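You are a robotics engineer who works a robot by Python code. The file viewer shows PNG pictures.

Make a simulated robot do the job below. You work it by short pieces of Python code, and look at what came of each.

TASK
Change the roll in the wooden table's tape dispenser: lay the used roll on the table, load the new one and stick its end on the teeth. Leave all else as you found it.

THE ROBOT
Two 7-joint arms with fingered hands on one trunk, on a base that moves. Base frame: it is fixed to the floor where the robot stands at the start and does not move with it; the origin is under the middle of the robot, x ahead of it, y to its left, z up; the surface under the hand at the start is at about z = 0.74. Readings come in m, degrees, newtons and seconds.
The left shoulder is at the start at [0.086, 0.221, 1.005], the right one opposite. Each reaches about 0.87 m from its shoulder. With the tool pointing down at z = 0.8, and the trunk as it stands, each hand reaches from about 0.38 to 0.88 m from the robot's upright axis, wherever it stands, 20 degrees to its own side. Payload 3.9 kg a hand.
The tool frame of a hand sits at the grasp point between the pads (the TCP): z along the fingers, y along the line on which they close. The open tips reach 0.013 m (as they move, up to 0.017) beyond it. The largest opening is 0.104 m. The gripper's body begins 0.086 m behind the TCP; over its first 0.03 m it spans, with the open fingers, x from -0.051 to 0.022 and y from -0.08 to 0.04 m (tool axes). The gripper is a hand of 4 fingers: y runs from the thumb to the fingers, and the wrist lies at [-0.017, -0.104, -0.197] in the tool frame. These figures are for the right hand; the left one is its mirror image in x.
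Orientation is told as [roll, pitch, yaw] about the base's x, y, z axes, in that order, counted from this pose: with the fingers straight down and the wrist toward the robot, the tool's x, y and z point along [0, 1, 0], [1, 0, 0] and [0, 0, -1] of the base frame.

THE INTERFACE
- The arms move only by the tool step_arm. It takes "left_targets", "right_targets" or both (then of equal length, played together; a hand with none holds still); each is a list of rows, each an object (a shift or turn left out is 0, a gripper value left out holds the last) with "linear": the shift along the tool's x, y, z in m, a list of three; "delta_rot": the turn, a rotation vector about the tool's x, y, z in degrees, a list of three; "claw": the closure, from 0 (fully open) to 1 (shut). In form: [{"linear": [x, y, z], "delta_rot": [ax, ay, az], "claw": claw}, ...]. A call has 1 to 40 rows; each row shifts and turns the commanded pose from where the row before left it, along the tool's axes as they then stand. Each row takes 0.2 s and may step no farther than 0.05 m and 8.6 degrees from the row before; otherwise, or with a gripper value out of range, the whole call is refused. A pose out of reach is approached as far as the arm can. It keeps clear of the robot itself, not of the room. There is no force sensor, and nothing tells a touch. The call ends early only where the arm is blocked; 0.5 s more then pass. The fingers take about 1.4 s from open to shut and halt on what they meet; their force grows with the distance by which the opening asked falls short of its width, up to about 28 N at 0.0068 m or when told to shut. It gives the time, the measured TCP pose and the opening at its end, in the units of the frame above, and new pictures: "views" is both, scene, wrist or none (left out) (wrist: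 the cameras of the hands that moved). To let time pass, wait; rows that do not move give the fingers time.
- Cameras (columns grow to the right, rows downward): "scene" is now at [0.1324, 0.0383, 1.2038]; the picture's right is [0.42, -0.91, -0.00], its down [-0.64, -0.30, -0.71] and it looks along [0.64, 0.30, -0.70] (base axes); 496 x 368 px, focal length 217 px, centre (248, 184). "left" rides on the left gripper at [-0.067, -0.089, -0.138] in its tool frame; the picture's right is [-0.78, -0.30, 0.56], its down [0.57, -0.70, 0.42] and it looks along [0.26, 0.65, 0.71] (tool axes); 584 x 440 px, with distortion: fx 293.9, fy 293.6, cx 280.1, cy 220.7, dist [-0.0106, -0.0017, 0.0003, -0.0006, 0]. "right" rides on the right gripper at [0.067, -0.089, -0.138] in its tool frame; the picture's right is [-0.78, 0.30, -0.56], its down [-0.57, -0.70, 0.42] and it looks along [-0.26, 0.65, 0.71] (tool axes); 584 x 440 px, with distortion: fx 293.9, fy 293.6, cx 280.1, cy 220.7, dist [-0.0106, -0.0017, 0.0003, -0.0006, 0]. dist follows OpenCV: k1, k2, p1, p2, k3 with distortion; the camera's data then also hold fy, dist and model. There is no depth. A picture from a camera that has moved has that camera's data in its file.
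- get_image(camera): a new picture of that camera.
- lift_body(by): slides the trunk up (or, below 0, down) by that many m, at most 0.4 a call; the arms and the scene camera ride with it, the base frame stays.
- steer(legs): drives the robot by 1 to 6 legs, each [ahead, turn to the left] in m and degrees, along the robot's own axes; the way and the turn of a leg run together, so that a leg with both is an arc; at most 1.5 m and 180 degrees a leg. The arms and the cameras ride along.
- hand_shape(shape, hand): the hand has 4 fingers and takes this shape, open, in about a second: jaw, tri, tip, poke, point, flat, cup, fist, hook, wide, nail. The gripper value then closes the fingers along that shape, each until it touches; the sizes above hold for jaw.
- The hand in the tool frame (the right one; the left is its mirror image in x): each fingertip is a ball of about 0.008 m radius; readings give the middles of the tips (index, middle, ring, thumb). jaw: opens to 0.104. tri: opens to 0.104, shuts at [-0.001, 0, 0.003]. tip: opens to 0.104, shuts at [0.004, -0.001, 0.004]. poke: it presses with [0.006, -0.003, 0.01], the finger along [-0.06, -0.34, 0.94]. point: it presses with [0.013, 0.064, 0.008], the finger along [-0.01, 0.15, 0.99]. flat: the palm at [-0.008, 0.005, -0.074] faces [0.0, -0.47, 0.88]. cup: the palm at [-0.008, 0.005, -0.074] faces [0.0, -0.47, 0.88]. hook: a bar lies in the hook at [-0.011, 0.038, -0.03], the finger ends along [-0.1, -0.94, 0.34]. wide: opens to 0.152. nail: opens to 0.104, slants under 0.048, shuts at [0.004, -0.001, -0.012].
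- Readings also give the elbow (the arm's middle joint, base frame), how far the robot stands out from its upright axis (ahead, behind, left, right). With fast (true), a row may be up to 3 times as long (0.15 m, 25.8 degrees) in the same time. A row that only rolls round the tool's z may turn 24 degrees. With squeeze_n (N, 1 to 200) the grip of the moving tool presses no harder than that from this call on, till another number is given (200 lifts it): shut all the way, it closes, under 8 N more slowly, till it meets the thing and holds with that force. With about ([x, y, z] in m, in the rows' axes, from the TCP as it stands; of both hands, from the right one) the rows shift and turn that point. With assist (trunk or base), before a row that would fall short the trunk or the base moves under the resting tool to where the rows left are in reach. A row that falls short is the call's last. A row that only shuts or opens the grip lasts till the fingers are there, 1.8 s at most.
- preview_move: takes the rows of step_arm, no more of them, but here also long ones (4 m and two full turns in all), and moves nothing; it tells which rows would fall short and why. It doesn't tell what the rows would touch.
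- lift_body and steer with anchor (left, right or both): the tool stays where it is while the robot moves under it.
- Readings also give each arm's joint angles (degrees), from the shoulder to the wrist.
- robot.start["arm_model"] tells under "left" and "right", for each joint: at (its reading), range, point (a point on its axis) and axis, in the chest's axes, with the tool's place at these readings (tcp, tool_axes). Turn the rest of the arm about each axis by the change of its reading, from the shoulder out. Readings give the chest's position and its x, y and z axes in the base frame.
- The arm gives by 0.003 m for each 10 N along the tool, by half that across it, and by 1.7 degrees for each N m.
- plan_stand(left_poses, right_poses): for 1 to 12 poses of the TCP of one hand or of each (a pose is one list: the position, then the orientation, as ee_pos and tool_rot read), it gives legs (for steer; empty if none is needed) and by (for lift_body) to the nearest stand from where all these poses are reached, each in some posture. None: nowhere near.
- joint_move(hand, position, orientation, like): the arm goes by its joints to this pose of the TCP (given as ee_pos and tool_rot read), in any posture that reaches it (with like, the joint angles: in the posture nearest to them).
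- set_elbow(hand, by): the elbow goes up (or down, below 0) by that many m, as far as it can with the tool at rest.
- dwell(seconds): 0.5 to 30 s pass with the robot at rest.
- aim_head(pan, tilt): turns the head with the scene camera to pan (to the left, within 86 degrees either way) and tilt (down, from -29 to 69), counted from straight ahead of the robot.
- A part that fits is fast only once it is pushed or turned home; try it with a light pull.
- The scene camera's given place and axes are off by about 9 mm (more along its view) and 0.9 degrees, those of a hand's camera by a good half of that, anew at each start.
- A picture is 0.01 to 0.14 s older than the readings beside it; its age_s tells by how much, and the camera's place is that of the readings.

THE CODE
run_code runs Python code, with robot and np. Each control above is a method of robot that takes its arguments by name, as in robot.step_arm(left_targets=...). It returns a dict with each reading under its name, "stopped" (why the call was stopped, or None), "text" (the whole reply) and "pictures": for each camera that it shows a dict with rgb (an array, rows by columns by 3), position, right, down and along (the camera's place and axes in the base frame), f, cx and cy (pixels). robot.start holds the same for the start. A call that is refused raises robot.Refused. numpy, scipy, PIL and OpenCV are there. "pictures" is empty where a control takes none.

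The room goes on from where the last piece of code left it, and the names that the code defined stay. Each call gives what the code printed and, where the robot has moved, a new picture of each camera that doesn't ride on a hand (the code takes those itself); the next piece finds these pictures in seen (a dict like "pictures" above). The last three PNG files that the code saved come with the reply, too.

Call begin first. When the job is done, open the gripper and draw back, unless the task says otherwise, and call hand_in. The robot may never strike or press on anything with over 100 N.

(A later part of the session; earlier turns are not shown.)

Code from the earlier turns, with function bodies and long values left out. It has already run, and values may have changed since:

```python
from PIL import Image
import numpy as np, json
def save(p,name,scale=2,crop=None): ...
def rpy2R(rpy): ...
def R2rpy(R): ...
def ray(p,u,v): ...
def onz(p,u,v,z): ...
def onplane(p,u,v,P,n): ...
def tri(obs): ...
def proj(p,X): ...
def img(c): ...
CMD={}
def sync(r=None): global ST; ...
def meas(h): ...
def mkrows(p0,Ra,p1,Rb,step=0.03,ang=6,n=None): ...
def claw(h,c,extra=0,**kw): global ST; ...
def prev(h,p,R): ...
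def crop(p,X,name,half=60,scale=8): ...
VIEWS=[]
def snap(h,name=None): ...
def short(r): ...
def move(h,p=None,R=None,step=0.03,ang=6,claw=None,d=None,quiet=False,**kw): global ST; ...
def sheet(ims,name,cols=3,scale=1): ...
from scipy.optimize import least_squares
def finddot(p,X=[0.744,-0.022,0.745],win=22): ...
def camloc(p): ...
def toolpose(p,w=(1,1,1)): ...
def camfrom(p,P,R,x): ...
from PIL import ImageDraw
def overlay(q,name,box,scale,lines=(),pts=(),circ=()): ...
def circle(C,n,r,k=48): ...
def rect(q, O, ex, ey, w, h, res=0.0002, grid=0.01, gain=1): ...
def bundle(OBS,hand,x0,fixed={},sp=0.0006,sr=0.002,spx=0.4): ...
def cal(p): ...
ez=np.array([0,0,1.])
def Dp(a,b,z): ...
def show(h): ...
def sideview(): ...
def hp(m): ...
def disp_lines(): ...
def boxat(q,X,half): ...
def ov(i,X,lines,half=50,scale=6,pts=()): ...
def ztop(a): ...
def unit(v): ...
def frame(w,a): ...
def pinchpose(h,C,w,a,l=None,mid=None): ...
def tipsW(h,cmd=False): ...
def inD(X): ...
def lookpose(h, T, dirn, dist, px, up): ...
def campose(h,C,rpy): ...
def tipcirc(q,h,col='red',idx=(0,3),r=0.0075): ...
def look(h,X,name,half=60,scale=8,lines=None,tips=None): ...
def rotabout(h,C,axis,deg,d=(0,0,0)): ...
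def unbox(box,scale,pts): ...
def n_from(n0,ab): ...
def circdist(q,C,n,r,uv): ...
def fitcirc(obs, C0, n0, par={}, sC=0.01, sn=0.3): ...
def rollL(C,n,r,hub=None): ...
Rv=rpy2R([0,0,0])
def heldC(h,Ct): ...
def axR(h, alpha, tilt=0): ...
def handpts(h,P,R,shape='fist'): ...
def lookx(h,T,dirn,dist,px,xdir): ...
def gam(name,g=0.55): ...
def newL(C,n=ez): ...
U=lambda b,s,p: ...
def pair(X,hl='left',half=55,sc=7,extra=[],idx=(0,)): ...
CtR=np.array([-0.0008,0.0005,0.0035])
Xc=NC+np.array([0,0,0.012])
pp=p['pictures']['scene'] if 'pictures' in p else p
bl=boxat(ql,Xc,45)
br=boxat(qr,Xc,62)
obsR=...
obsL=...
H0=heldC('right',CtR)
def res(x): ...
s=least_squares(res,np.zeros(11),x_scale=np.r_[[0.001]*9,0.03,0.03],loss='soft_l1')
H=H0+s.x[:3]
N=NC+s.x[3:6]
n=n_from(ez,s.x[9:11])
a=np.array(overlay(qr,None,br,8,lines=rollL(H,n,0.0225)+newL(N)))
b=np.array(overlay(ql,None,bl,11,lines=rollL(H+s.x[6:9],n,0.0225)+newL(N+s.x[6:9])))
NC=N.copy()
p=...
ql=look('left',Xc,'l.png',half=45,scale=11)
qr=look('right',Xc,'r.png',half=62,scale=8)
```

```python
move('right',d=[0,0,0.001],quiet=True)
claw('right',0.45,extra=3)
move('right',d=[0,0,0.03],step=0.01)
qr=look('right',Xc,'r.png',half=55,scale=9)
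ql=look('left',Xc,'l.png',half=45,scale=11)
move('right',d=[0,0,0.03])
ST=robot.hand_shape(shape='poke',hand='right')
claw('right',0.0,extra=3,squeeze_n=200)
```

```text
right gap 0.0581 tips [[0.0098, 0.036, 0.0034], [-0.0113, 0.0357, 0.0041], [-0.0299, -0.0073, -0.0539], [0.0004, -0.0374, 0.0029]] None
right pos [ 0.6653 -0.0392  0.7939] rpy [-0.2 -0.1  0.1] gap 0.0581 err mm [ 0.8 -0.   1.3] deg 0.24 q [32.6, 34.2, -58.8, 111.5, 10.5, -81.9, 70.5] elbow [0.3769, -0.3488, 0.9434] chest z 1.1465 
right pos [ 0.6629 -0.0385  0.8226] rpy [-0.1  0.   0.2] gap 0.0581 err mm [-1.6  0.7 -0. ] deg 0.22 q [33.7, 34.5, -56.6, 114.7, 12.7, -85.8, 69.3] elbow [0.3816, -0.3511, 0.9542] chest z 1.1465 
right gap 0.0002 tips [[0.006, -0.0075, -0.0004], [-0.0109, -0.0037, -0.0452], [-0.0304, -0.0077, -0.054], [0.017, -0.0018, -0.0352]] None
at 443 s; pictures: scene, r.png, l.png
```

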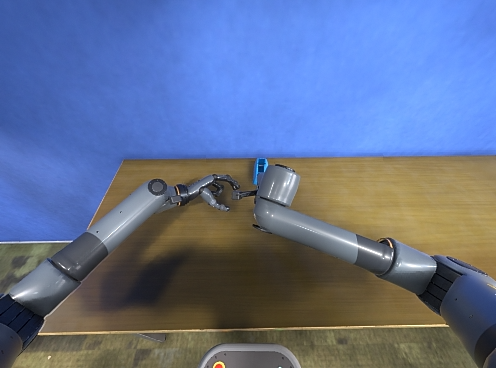

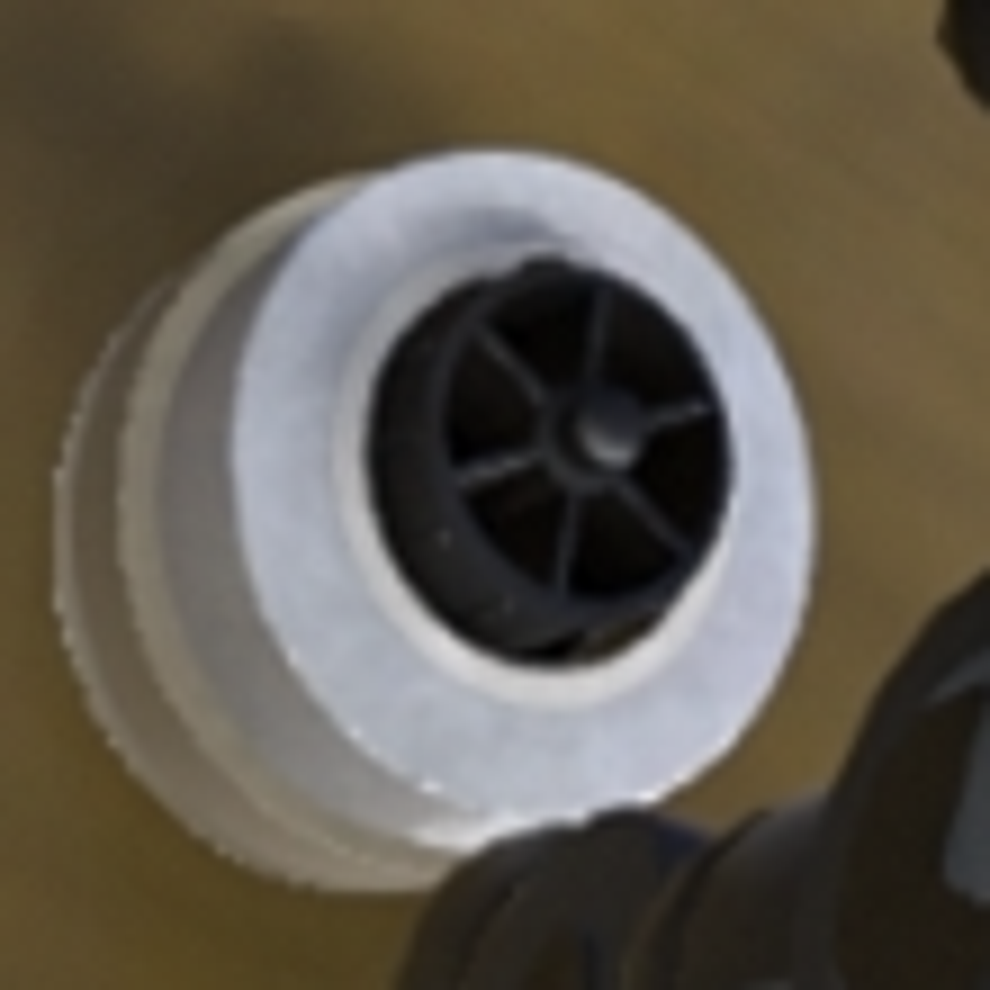

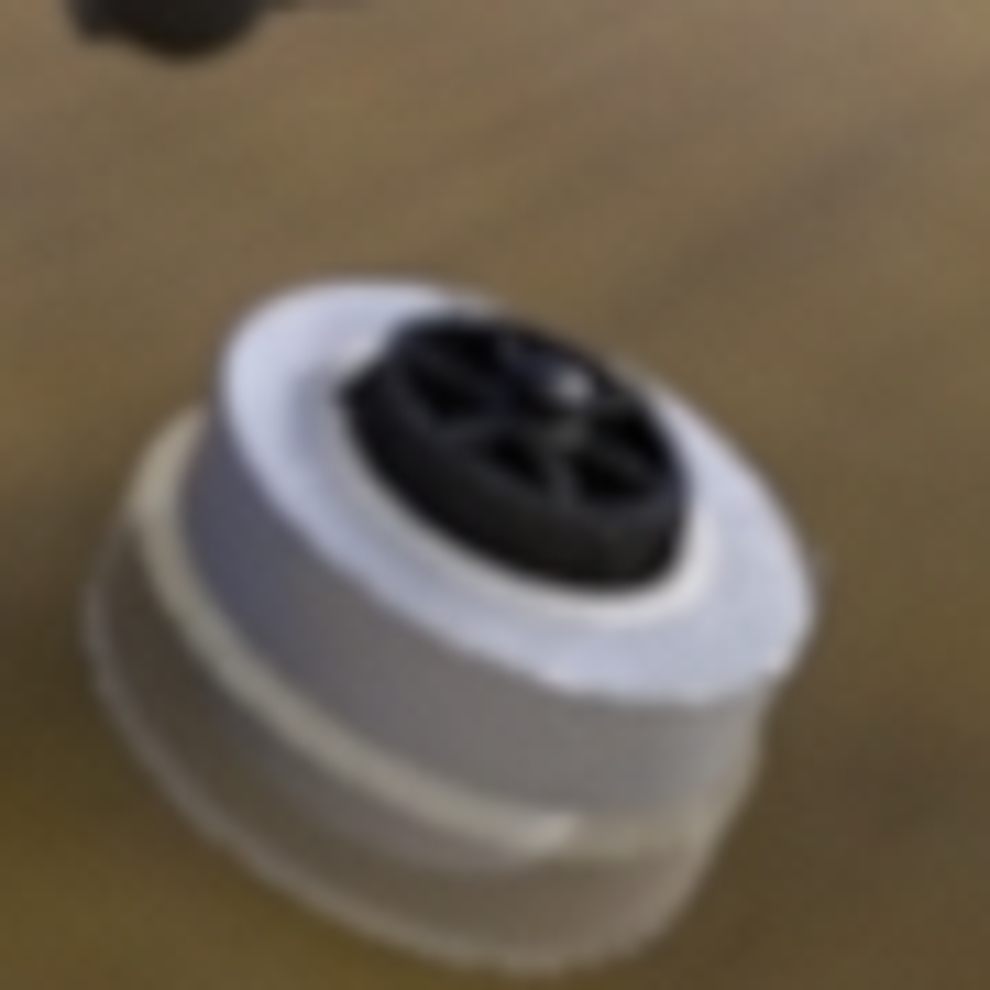

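```python
claw('right',0.0,extra=6,squeeze_n=200)
print(ST['text'][:1500])
obsR={'ht':unbox(boxat(qr,Xc,55),9,[(500,149),(390,172),(290,250),(240,370),(236,480),(270,610),(340,725),(440,795),(670,790),(770,690),(815,550),(795,400),(720,265),(610,175)]),
'pin':unbox(boxat(qr,Xc,55),9,[(610,425)])}
obsL={'ht':unbox(boxat(ql,Xc,45),11,[(220,385),(240,320),(320,282),(420,283),(720,440),(790,530),(813,610),(780,665),(690,700),(560,690),(420,625),(300,530),(240,450)])}
Hr,nr,_=fitcirc([(qr,obsR['ht'],0.006,0.0225)],NC+[0,0,0.012],ez,sC=0.002,sn=0.01)
Hl,nl,_=fitcirc([(ql,obsL['ht'],0.006,0.0225)],NC+[0,0,0.012],ez,sC=0.002,sn=0.01)
print(onz(qr,obsR['pin'],Hr[2]+0.0155))
```

```text
right gap 0.0002 tips [[0.006, -0.0075, -0.0004], [-0.0109, -0.0037, -0.0452], [-0.0304, -0.0077, -0.054], [0.017, -0.0018, -0.0352]] None
time_s: 444.4
left_ee_pos: [0.6909, 0.0616, 0.8022]
left_tool_rot: [-55.1, -15.0, -20.0]
left_finger_gap: 0.0596
left_shape: tri
left_fingertips: [[-0.01, 0.0381, 0.0045], [0.0111, 0.0382, 0.0042], [0.0301, -0.0073, -0.0536], [-0.0003, -0.0392, 0.0026]]
left_joint angles: [18.1, 42.6, -30.5, 96.3, 106.0, -35.0, -9.1]
left_elbow: [0.3137, 0.4003, 0.943]
right_ee_pos: [0.6632, -0.039, 0.8222]
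right_tool_rot: [-0.1, 0.0, 0.2]
right_finger_gap: 0.0002
right_shape: poke
right_fingertips: [[0.006, -0.0075, -0.0004], [-0.0109, -0.0037, -0.0452], [-0.0304, -0.0077, -0.054], [0.017, -0.0018, -0.0352]]
right_joint angles: [33.8, 34.4, -56.5, 114.7, 12.8, -85.9, 69.3]
right_elbow: [0.3807, -0.3483, 0.9501]
right joints allow a turn about the tool's z of: [40.0, -240.0]
trunk travel left (down, up): [-0.6, 0.34]
robot x, y, heading: [0.1268, -0.002, -0.1]
stands out: [0.639, 0.235, 0.482, 0.419]
chest position: [0.1286, -0.0002, 1.1466]
chest axes: [[1.0, -0.0017, -0.0002], [0.0017, 1.0, 0.0], [0.0002, 0.0, 1.0]]
head pan, tilt: [0.0, 50.1]
C [ 0.6659 -0.0378  0.759 ] n [ 0.0059 -0.0039  1.    ] {} rms px 0.21 sd mm [0.4 0.3 0.7] deg [0.6 0.5]
C [ 0.6642 -0.0365  0.7586] n [ 0.0003 -0.0014  1.    ] {} rms px 0.17 sd mm [0.4 1.1 0.8] deg [0.4 0.4]
Traceback (most recent call last):
  File "code93", line 8, in <module>
    print(onz(qr,obsR['pin'],Hr[2]+0.0155))
          ~~~^^^^^^^^^^^^^^^^^^^^^^^^^^^^^
TypeError: onz() missing 1 required positional argument: 'z'
at 444 s; pictures: scene
```

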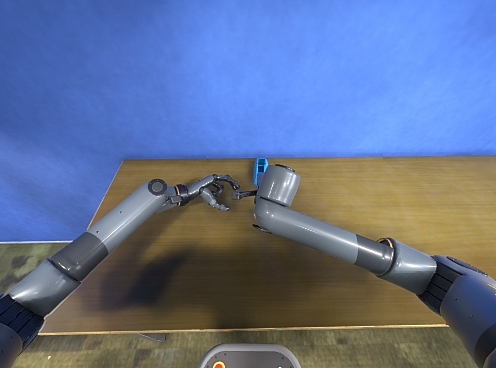

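```python
ST=robot.hand_shape(shape='point',hand='right');print(ST['right_fingertips'],ST['right_finger_gap'])
ST=robot.hand_shape(shape='poke',hand='right');print(ST['right_fingertips'],ST['right_finger_gap'])
ST=robot.dwell(seconds=1);print(ST['right_fingertips'],ST['right_finger_gap'])
```

```text
[[0.0122, 0.0607, 0.0017], [-0.0112, -0.0077, -0.0536], [-0.0299, -0.0111, -0.055], [0.02, 0.0322, -0.0265]] 0.0002
[[0.0063, -0.0044, 0.0016], [-0.0111, -0.0041, -0.0429], [-0.0304, -0.0068, -0.0469], [0.0167, 0.0025, -0.0323]] 0.0002
[[0.0062, -0.0101, -0.0012], [-0.0112, -0.0035, -0.046], [-0.0307, -0.0073, -0.0536], [0.0166, -0.002, -0.0331]] 0.0002
at 449 s; pictures: scene
```

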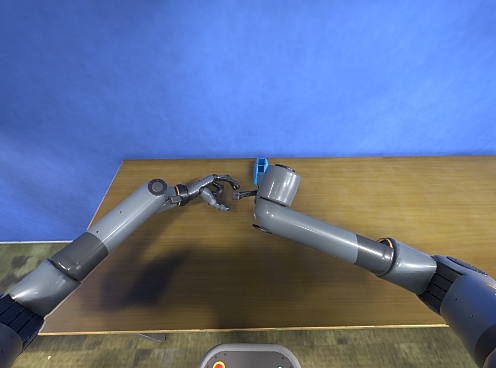

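```python
ST=robot.hand_shape(shape='tri',hand='right');print(ST['right_fingertips'],ST['right_finger_gap'])
claw('right',0.0,extra=3,squeeze_n=200)
ST=robot.hand_shape(shape='poke',hand='right');print(ST['right_fingertips'],ST['right_finger_gap'])
ST=robot.dwell(seconds=1);print(ST['right_fingertips'],ST['right_finger_gap'])
```

```text
[[0.0118, 0.0521, 0.0053], [-0.0112, 0.0526, 0.0037], [-0.0307, -0.0073, -0.0536], [0.0017, -0.057, 0.0023]] 0.093
right gap 0.1035 tips [[0.0115, 0.0573, 0.0016], [-0.0106, 0.06, 0.0043], [-0.0307, -0.0073, -0.0536], [0.001, -0.0596, 0.0008]] None
[[0.0059, -0.0026, 0.002], [-0.0112, -0.0036, -0.0429], [-0.0305, -0.0064, -0.0471], [0.0177, 0.0008, -0.0336]] 0.0001
[[0.006, -0.0088, -0.0007], [-0.0107, -0.0033, -0.0453], [-0.0298, -0.0071, -0.0533], [0.0176, -0.0032, -0.0352]] 0.0001
at 453 s; pictures: scene
```

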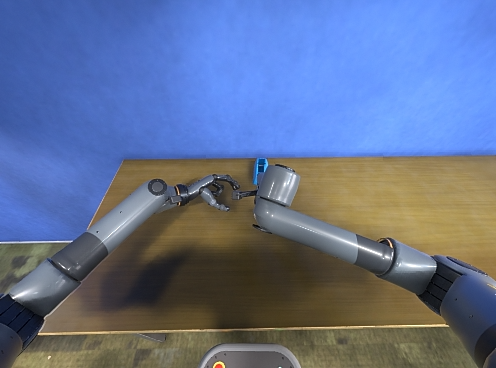

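```python
ST=robot.hand_shape(shape='point',hand='right');print(ST['right_fingertips'],ST['right_finger_gap'])
ST=robot.dwell(seconds=1.5);print(ST['right_fingertips'],ST['right_finger_gap'])
PIN=Hr+np.array([0,0,0.0155]);print(PIN,onz(qr,*obsR['pin'][0],Hr[2]+0.0155))
Rpt=rpy2R([0.6,8.6,0]);print(Rpt@np.array([-0.01,0.15,0.99]))
tp=np.array(ST['right_fingertips'][0])
move('right',PIN+np.array([0,0,0.025])-Rpt@tp,Rpt)
print(tipsW('right')[0])
sheet(pair(PIN+[0,0,0.008],'right',half=55,sc=7),'a.png',2)
```

```text
[[0.0135, 0.0653, -0.0008], [-0.0109, -0.0072, -0.0529], [-0.0302, -0.0122, -0.0549], [0.0222, 0.0342, -0.0283]] 0.0001
[[0.0132, 0.0638, -0.0004], [-0.011, -0.0075, -0.0557], [-0.0296, -0.0104, -0.0621], [0.0178, 0.0304, -0.026]] 0.0959
[ 0.6659 -0.0378  0.7745] [ 0.6662 -0.0374  0.7745]
[ 0.0003  0.0004 -1.0013]
right pos [ 0.6034 -0.0506  0.809 ] rpy [0.5 8.5 0.2] gap 0.0959 err mm [0.7 0.4 0.5] deg 0.26 q [28.6, 37.1, -55.6, 122.7, 18.2, -91.5, 69.6] elbow [0.3575, -0.3666, 0.9431] chest z 1.1467 
[ 0.6665 -0.0372  0.8001]
at 457 s; pictures: scene, a.png
```

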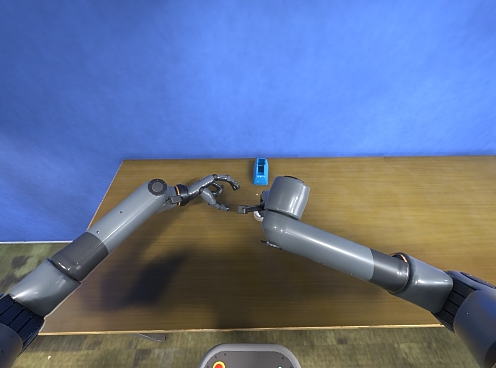

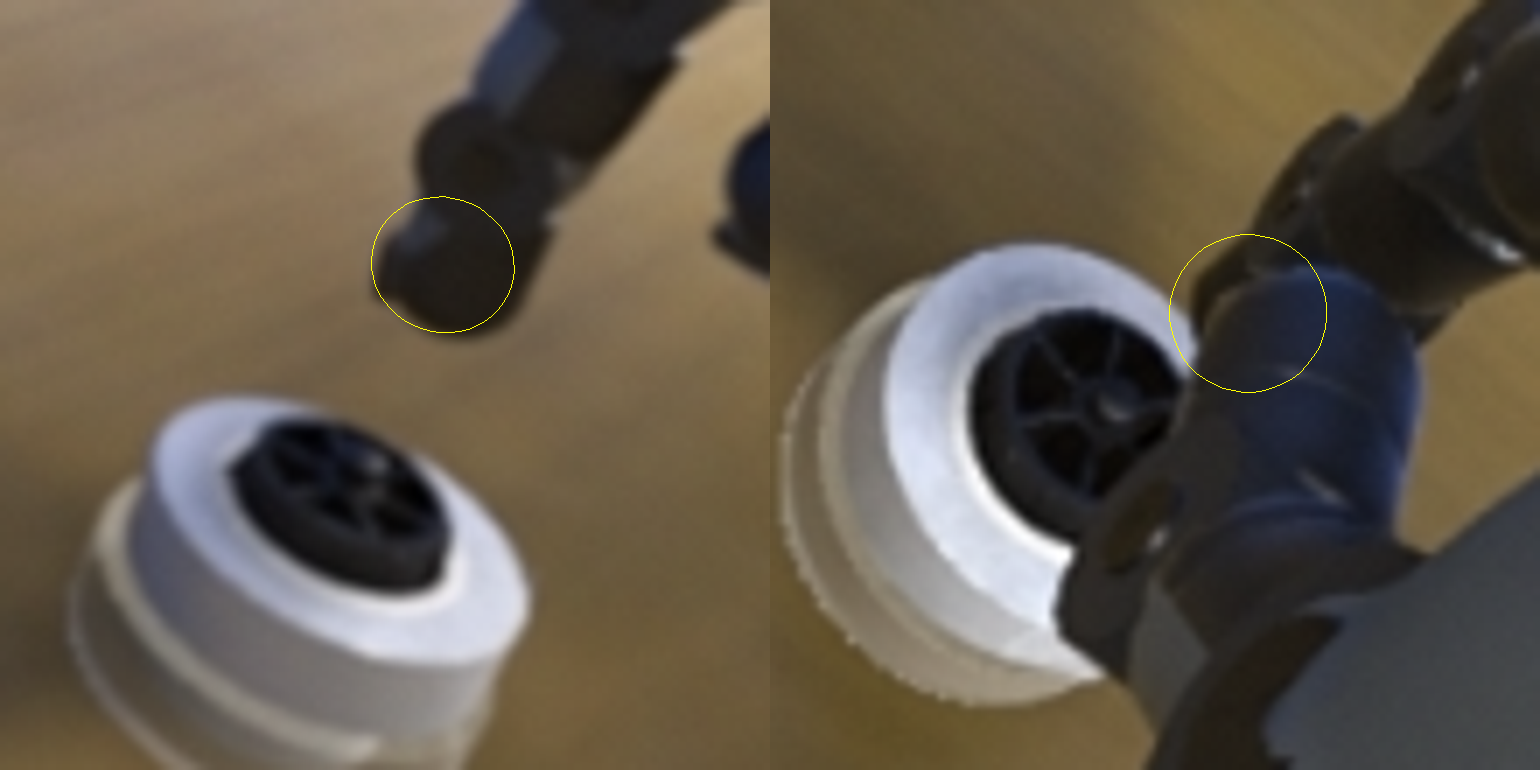

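```python
move('right',d=[0,0,-0.014],step=0.007,quiet=True)
ims=[];bx=boxat(ql,Xc+[0,0,0.006],45)
def press(h,n,dz=0.002,watch='left',lim=0.012):
    global ST
    for i in range(n):
        move(h,d=[0,0,-dz],quiet=True);p,R=meas(h);e=p-CMD[h][0]
        t=tipsW(h)[0];print(i,'lag mm',np.round(e*1000,1),'tip tool',ST[h+'_fingertips'][0],'tipW',np.round(t,4))
        q=cal(snap(watch));ims.append(np.array(overlay(q,None,bx,5)))
        if e[2]>lim: break
press('right',8)
sheet(ims,'a.png',4)
```

```text
0 lag mm [0.4 0.3 0.8] tip tool [0.0132, 0.0638, -0.0004] tipW [ 0.6662 -0.0372  0.7844]
1 lag mm [0.9 0.6 1.3] tip tool [0.0132, 0.0638, -0.0004] tipW [ 0.6667 -0.0369  0.7829]
2 lag mm [0.8 1.  1.4] tip tool [0.0132, 0.0638, -0.0004] tipW [ 0.6666 -0.0365  0.781 ]
3 lag mm [-0.6  0.2  1.4] tip tool [0.0132, 0.0638, -0.0004] tipW [ 0.6653 -0.0373  0.7794]
4 lag mm [-0.4  1.1  2.5] tip tool [0.0132, 0.0638, -0.0004] tipW [ 0.6655 -0.0364  0.7787]
5 lag mm [-1.3  0.5  3.4] tip tool [0.0132, 0.0638, -0.0004] tipW [ 0.6646 -0.037   0.7778]
6 lag mm [0.8 1.1 5.5] tip tool [0.0132, 0.0638, -0.0004] tipW [ 0.6667 -0.0364  0.778 ]
7 lag mm [-0.7 -0.   3.7] tip tool [0.0124, 0.0641, -0.0017] tipW [ 0.6657 -0.0384  0.7754]
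at 462 s; pictures: scene, a.png
```

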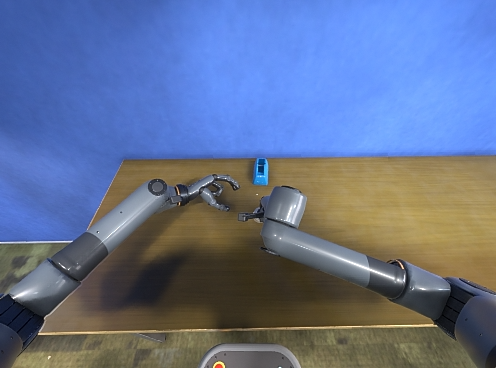

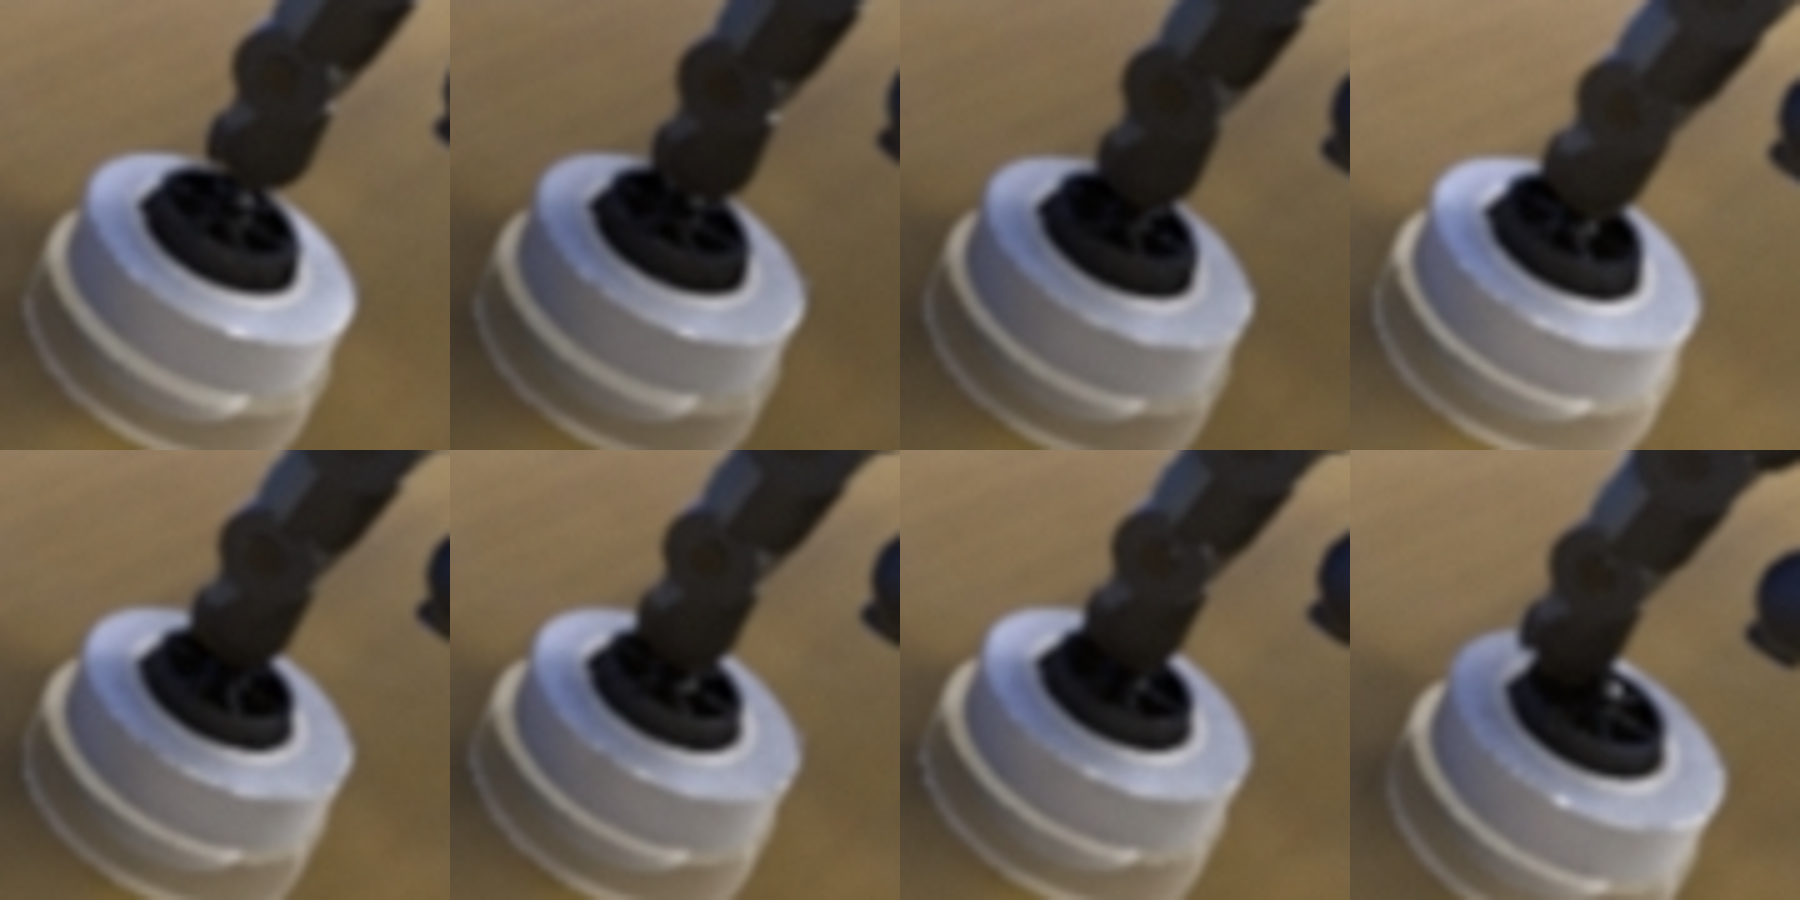

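```python
ims=[];bx=boxat(ql,Xc+[-0.003,0.004,0.002],45)
press('right',8,dz=0.0015,lim=0.0115)
sheet(ims,'a.png',4)
```

```text
0 lag mm [-0.5  0.2  4.9] tip tool [0.0131, 0.0652, -0.0003] tipW [ 0.6669 -0.0375  0.7738]
1 lag mm [1.1 1.4 6.7] tip tool [0.0134, 0.0628, 0.0005] tipW [ 0.6661 -0.0361  0.7742]
2 lag mm [0.8 1.1 7.9] tip tool [0.0134, 0.0628, 0.0005] tipW [ 0.6658 -0.0363  0.7742]
3 lag mm [2.1 1.4 8.3] tip tool [0.0132, 0.0631, -0.0008] tipW [ 0.6675 -0.0361  0.7745]
4 lag mm [1.8 1.7 8.2] tip tool [0.0133, 0.0627, -0.0002] tipW [ 0.6668 -0.0358  0.7726]
5 lag mm [1.9 2.  9.4] tip tool [0.0133, 0.0627, -0.0002] tipW [ 0.667  -0.0356  0.7726]
6 lag mm [ 0.9  0.1 10.5] tip tool [0.0133, 0.0627, -0.0002] tipW [ 0.6659 -0.0373  0.7725]
7 lag mm [ 0.9  0.2 11.7] tip tool [0.0133, 0.0627, -0.0002] tipW [ 0.666  -0.0373  0.7728]
at 466 s; pictures: scene, a.png
```

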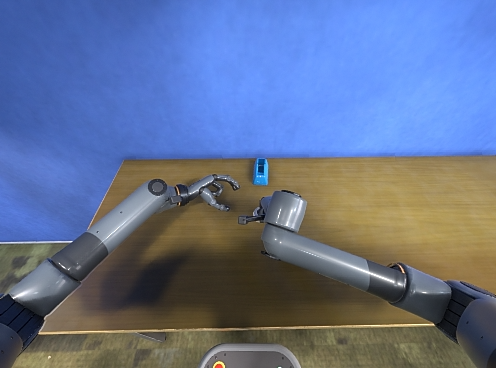

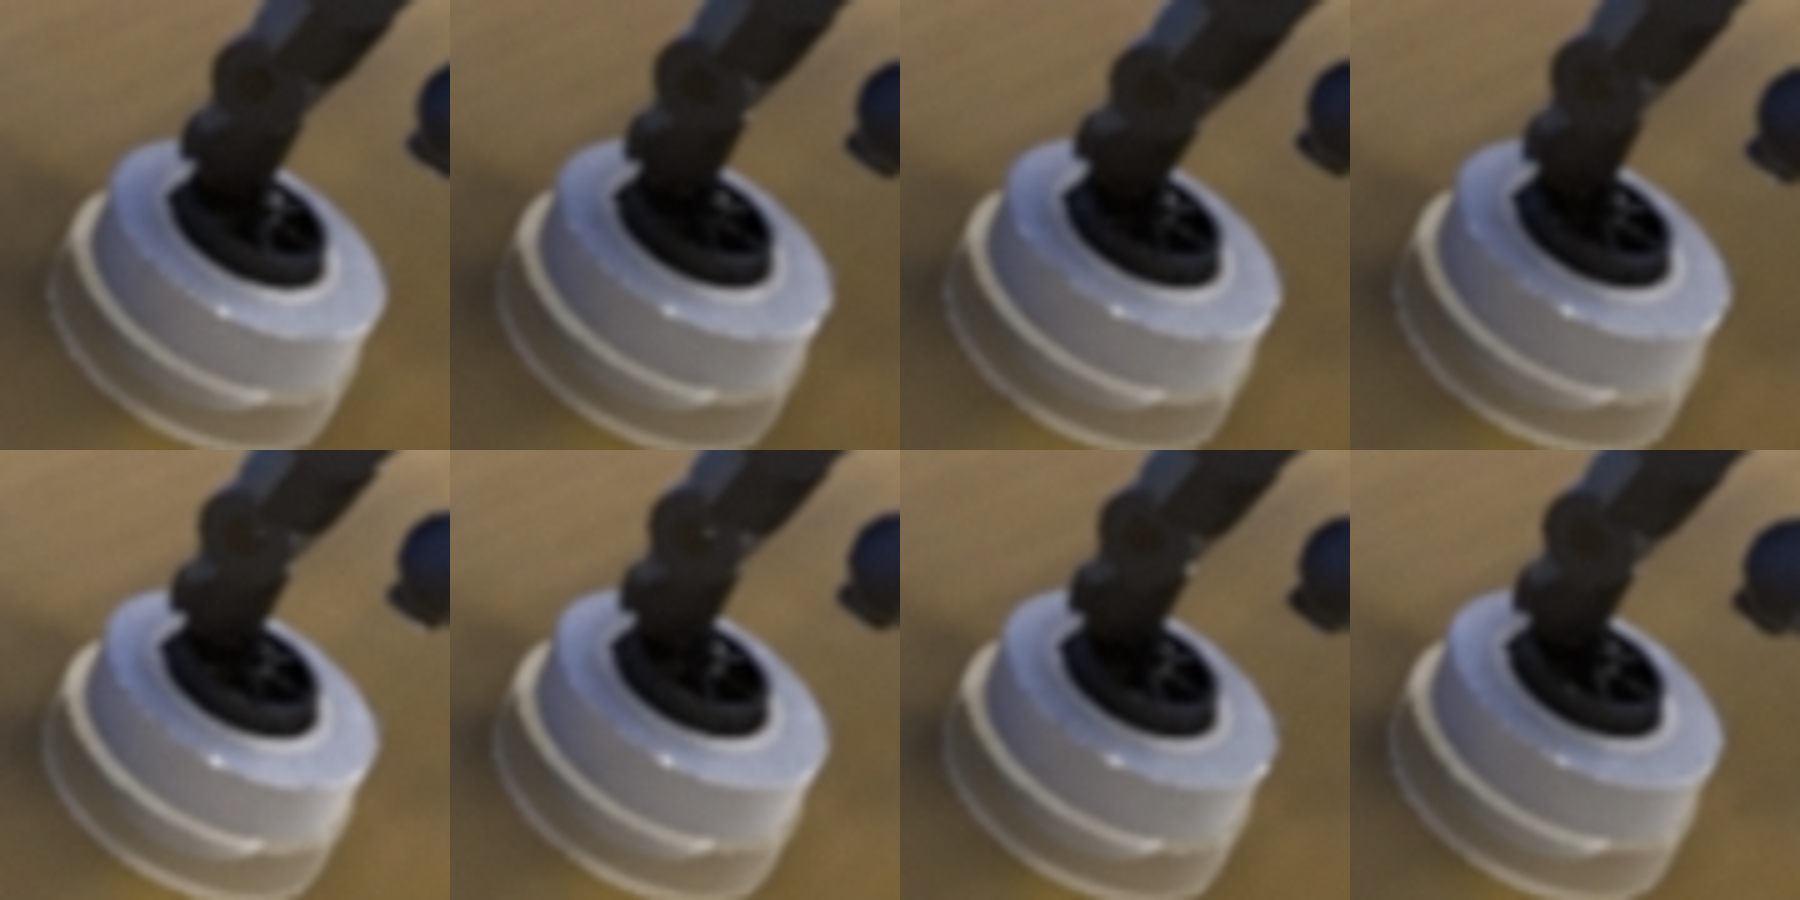

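```python
move('right',d=[0,0,0.012],step=0.004,quiet=True)
move('right',d=[0,0,0.03],step=0.015)
q2=cal(snap('left'))
a=np.array(overlay(ql,None,boxat(ql,Xc+[0,0,0.006],40),11));b=np.array(overlay(q2,None,boxat(q2,Xc+[-0.005,0.003,0.006],40),11))
g=lambda a:(255*(a/255.)**0.6).astype(np.uint8)
sheet([g(a),g(b)],'a.png',2)
```

```text
right pos [ 0.603  -0.0494  0.8081] rpy [0.5 8.4 0.4] gap 0.0959 err mm [ 0.3  1.6 -0.4] deg 0.47 q [28.6, 37.1, -55.7, 122.5, 18.2, -91.4, 69.7] elbow [0.3588, -0.3646, 0.9451] chest z 1.1477
at 468 s; pictures: scene, a.png
```

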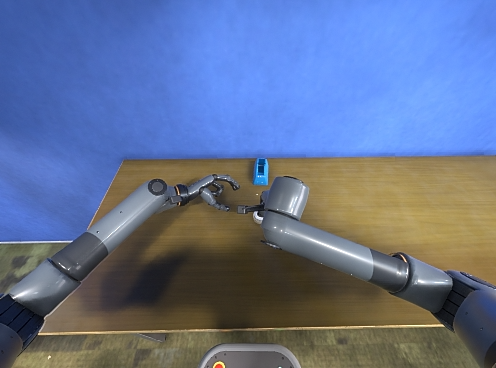

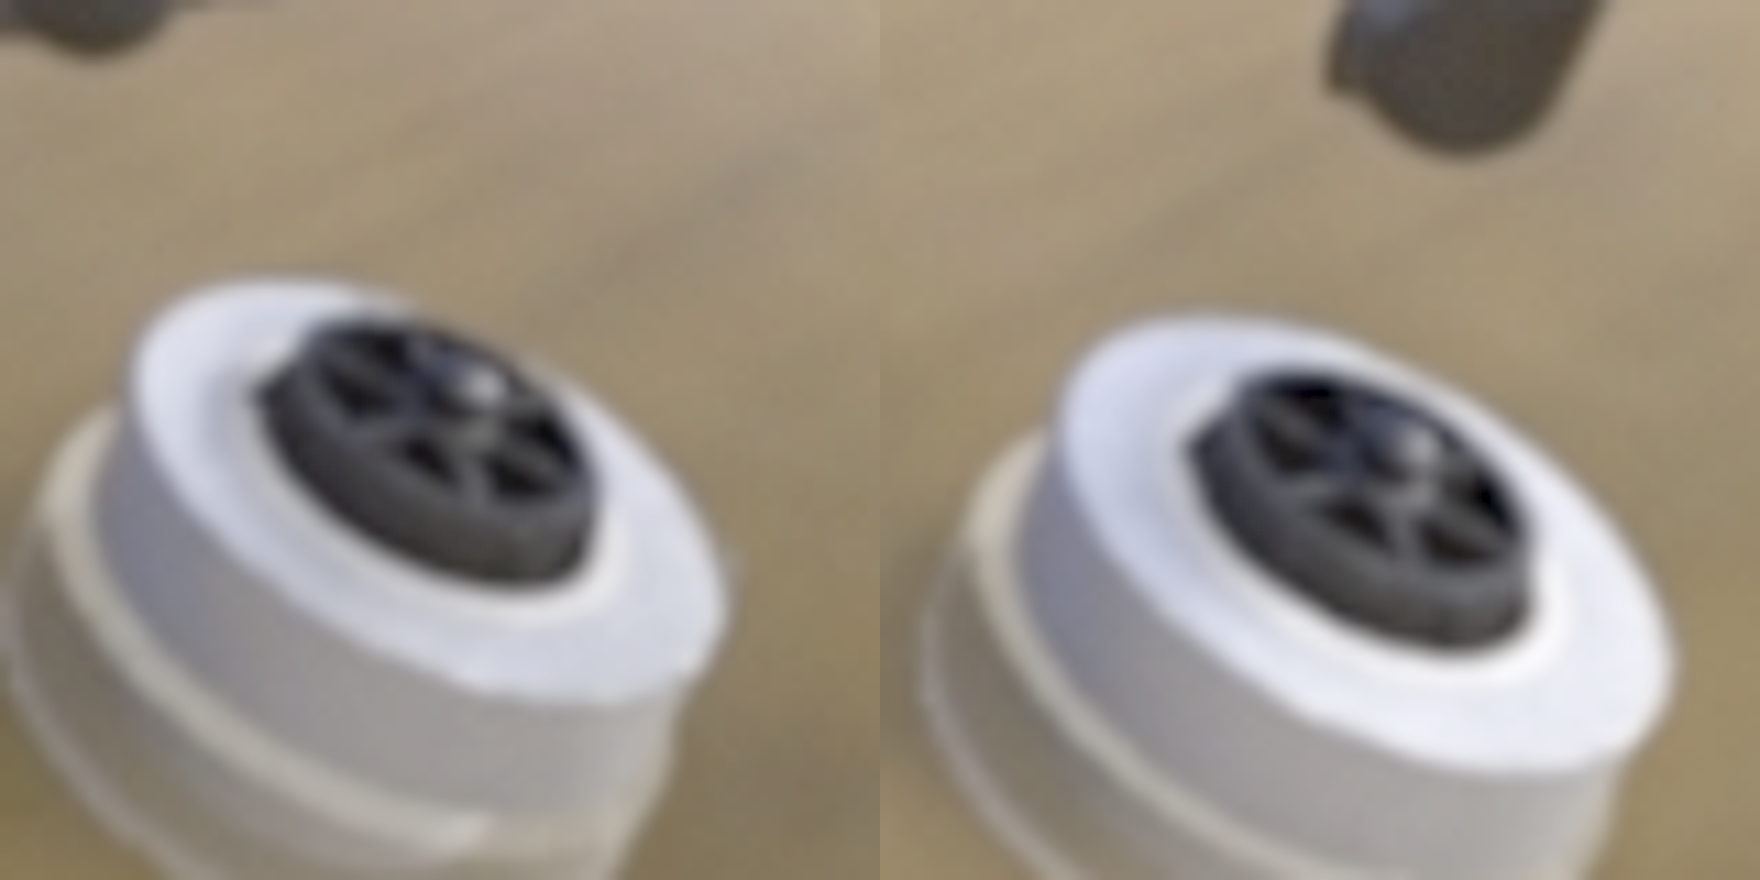

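```python
b2=boxat(q2,Xc+[-0.005,0.003,0.006],40)
H2,n2,_=fitcirc([(q2,unbox(b2,11,[(180,420),(200,360),(270,320),(350,313),(450,338),(600,410),(720,520),(793,650),(770,730),(690,768),(560,765),(420,705),(280,600),(205,505)]),0.006,0.0225)],Hl,ez,sC=0.01,sn=0.005)
dS=H2-Hl;dS[2]=0;print('stack shift',dS)
ST=robot.hand_shape(shape='tri',hand='right')
move('right',qr['cmd'][0]+dS,Rv)
q3=cal(snap('right'))
a=np.array(overlay(qr,None,boxat(qr,Hr+[0,0,0.006],44),10));b=np.array(overlay(q3,None,boxat(q3,Hr+dS+[0,0,0.006],44),10))
sheet([g(a),g(b)],'a.png',2)
```

```text
C [ 0.6543 -0.0329  0.7585] n [-0.0017 -0.002   1.    ] {} rms px 0.22 sd mm [0.3 1.2 0.8] deg [0.3 0.3]
stack shift [-0.0099  0.0036  0.    ]
right pos [ 0.6554 -0.0355  0.7915] rpy [-0.3 -0.1  0.2] gap 0.0971 err mm [ 0.8  0.1 -1.1] deg 0.37 q [31.3, 33.9, -59.2, 112.7, 9.1, -82.9, 71.0] elbow [0.3702, -0.3462, 0.9418] chest z 1.1478
at 470 s; pictures: scene, a.png
```

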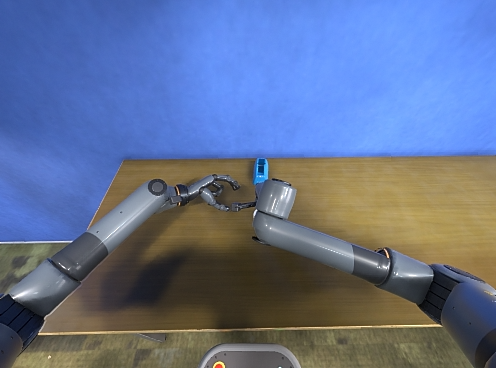

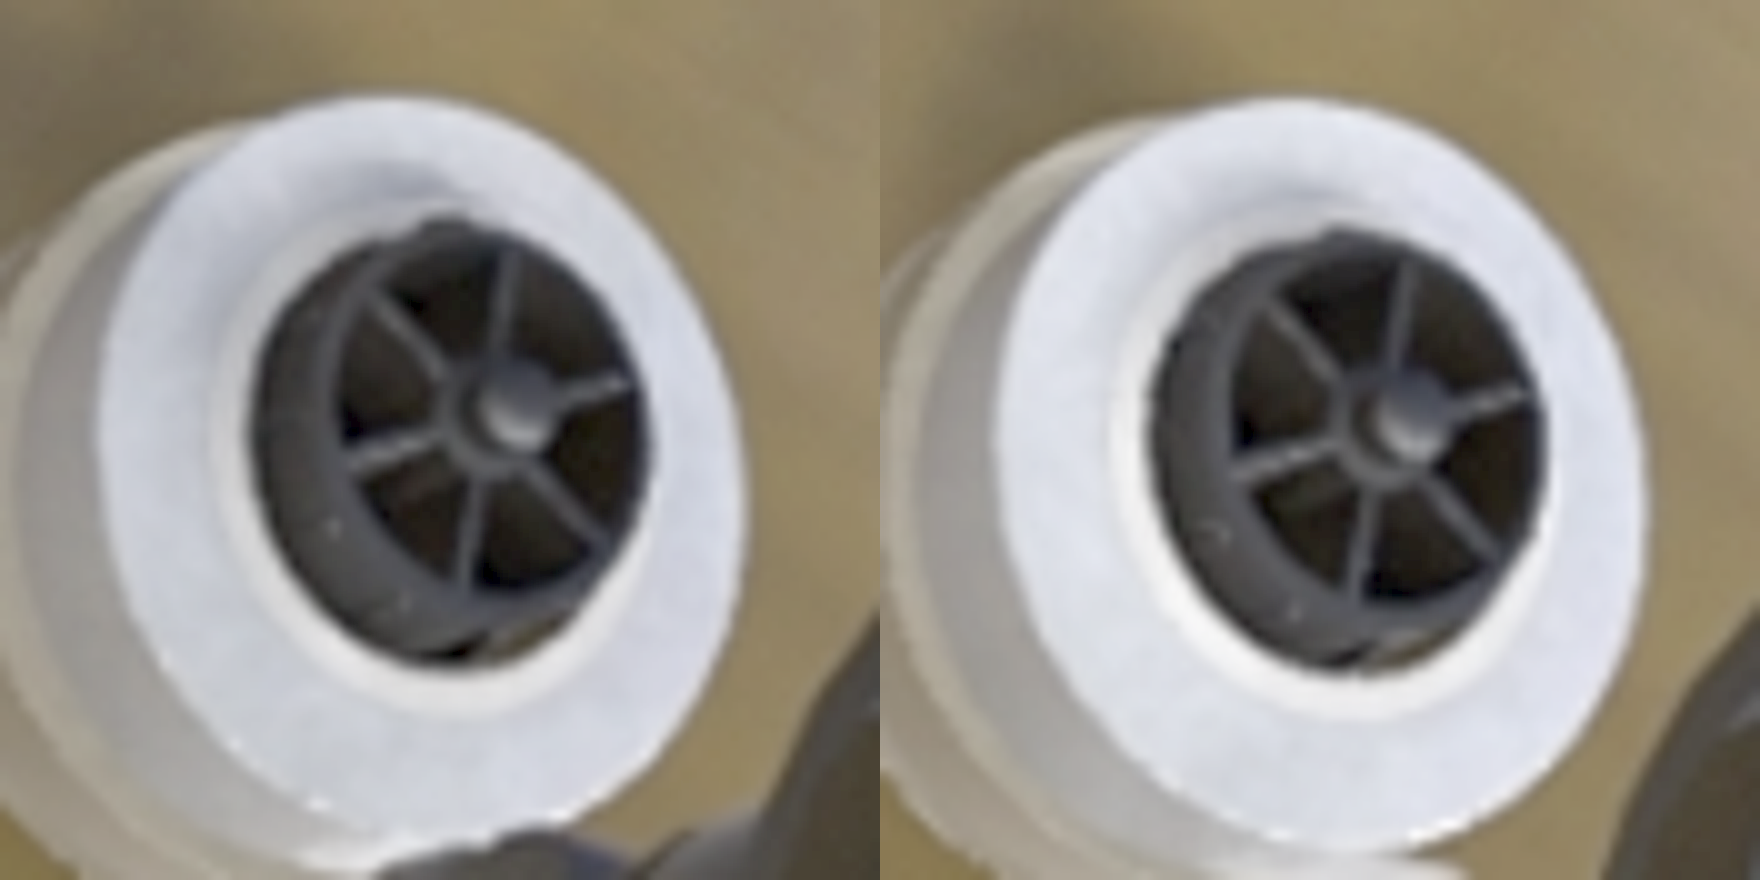

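```python
idx=[i for i,v in enumerate(VIEWS) if v['hand']=='left'][-17:]
print(idx)
ims=[]
for k,i in enumerate(idx):
    if k in (0,3,5,6,7,9,11,15,16):
        q=cal(VIEWS[i]);X=(Hl if k<7 else H2)+[0,0,0.006]
        ims.append(g(np.array(overlay(q,None,boxat(q,X,30),10))))
sheet(ims,'a.png',3)
```

```text
[222, 223, 224, 225, 226, 227, 228, 229, 230, 231, 232, 233, 234, 235, 236, 237, 238]
at 470 s; pictures: a.png
```

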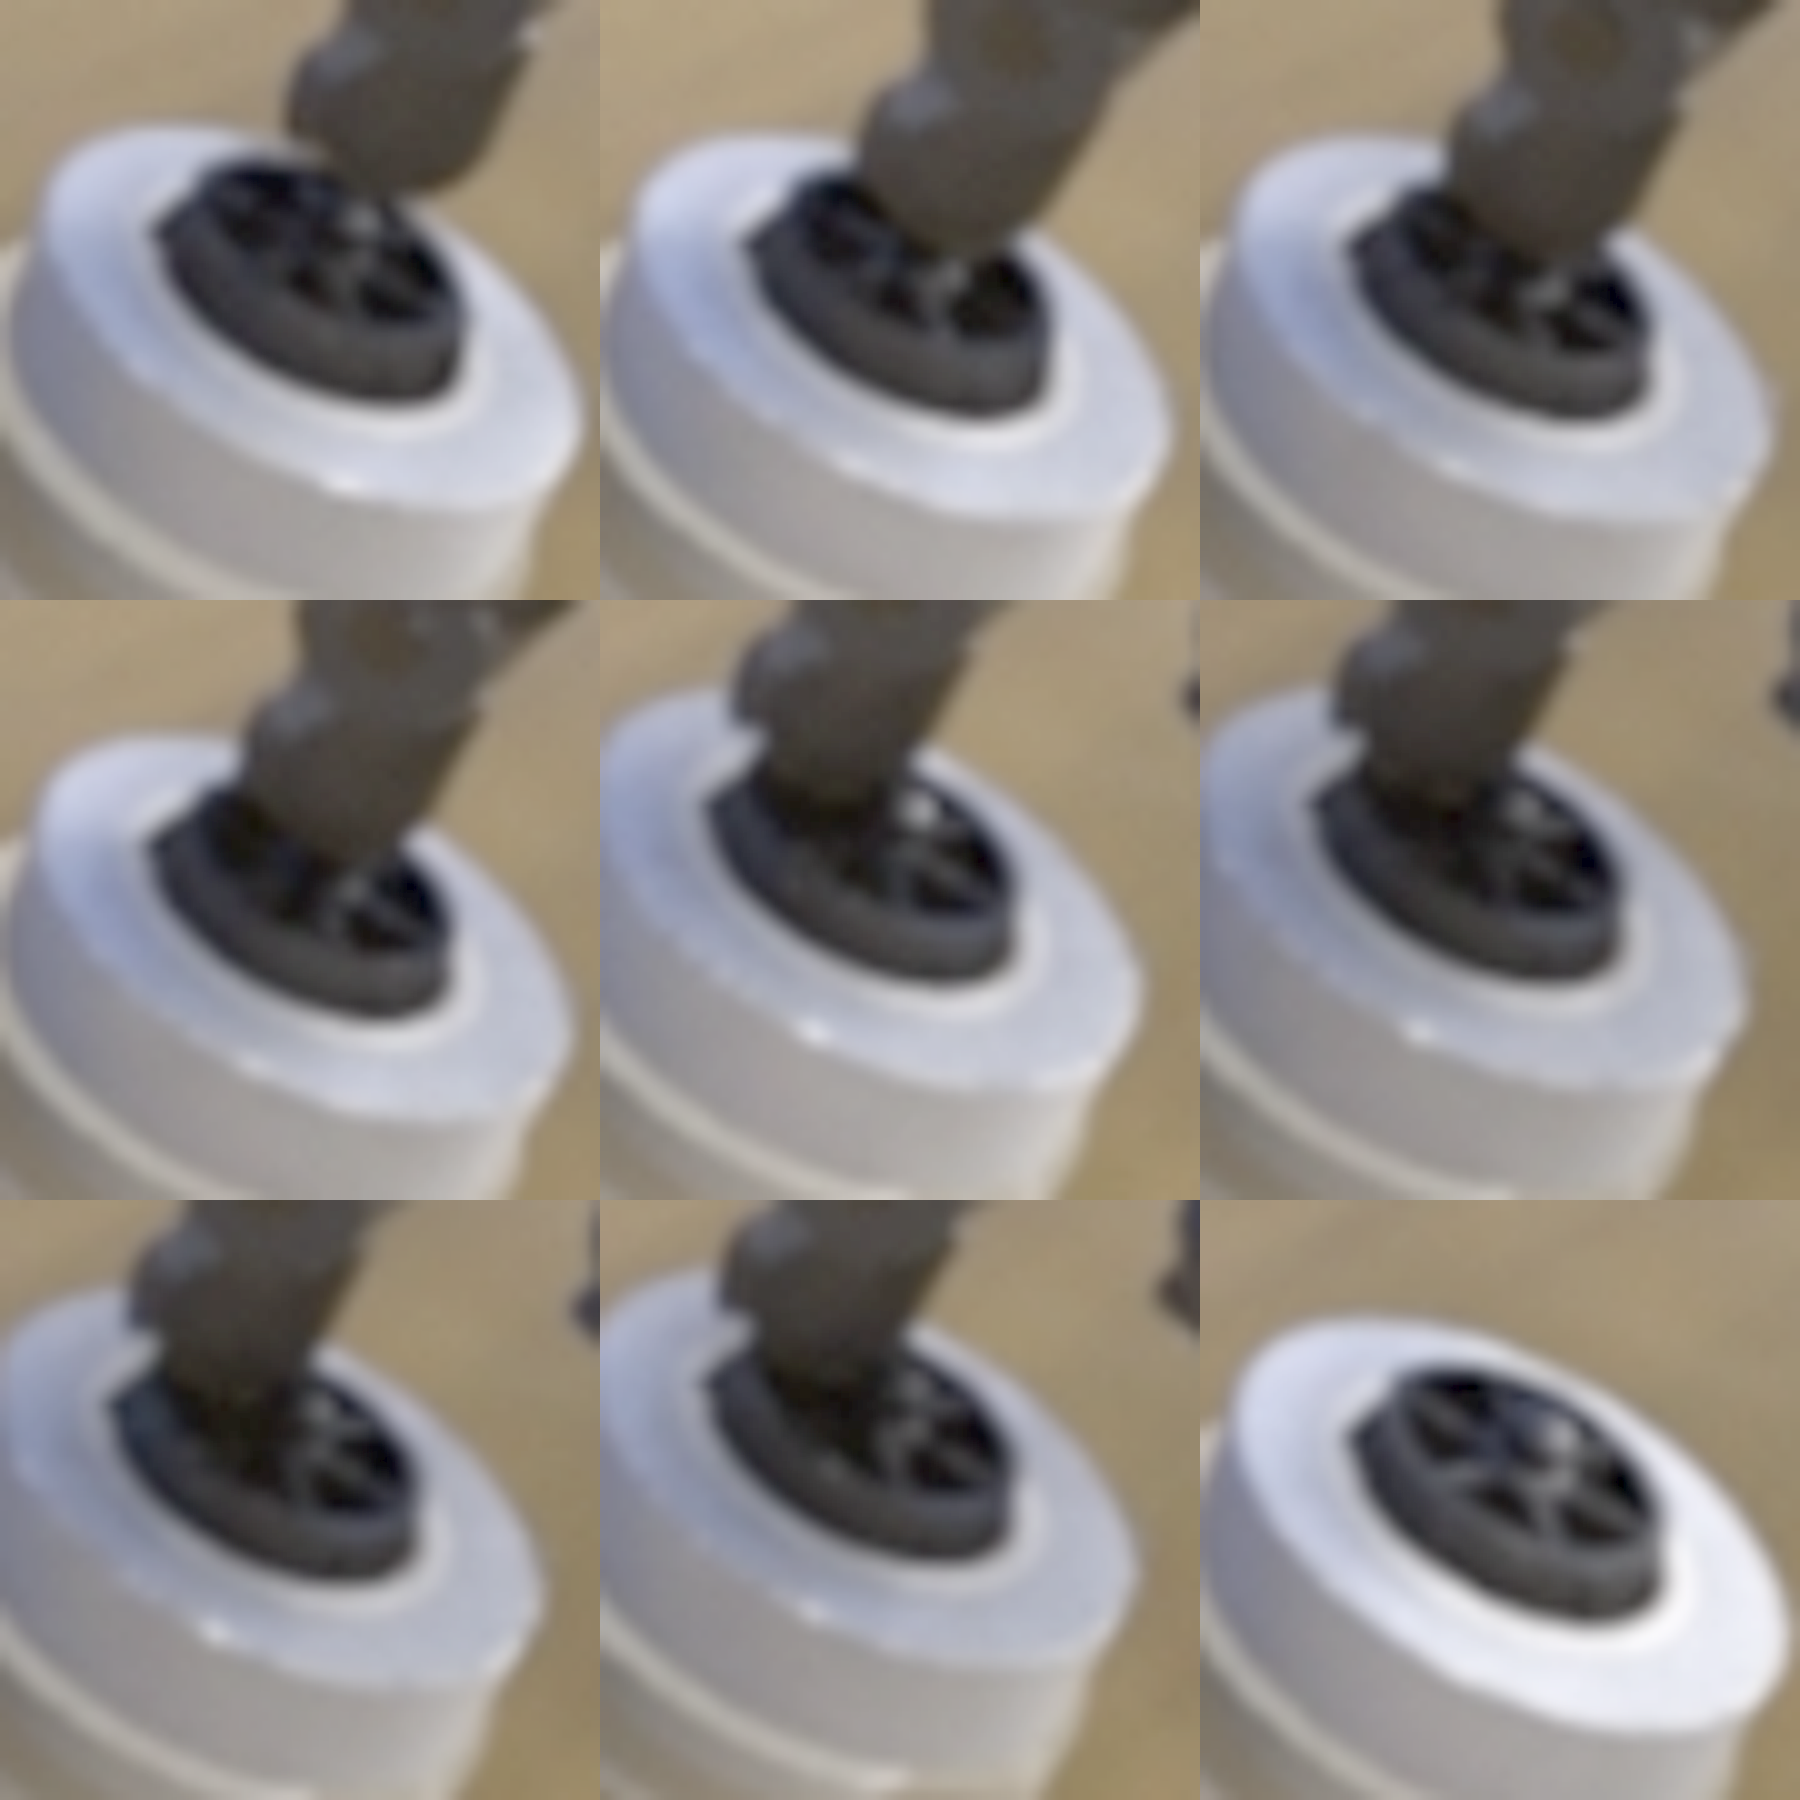

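```python
def thumbs(ids,name,cols=10,w=180):
    out=[]
    for i in ids:
        im=Image.fromarray(VIEWS[i]['rgb']).resize((w,int(w*440/584)));d=ImageDraw.Draw(im);d.text((2,2),f"{i}{VIEWS[i]['hand'][0]}",fill='yellow');out.append(np.array(im))
    sheet(out,name,cols)
thumbs(range(20,120),'a.png');thumbs(range(120,220),'b.png')
```

```text
at 470 s; pictures: a.png, b.png
```

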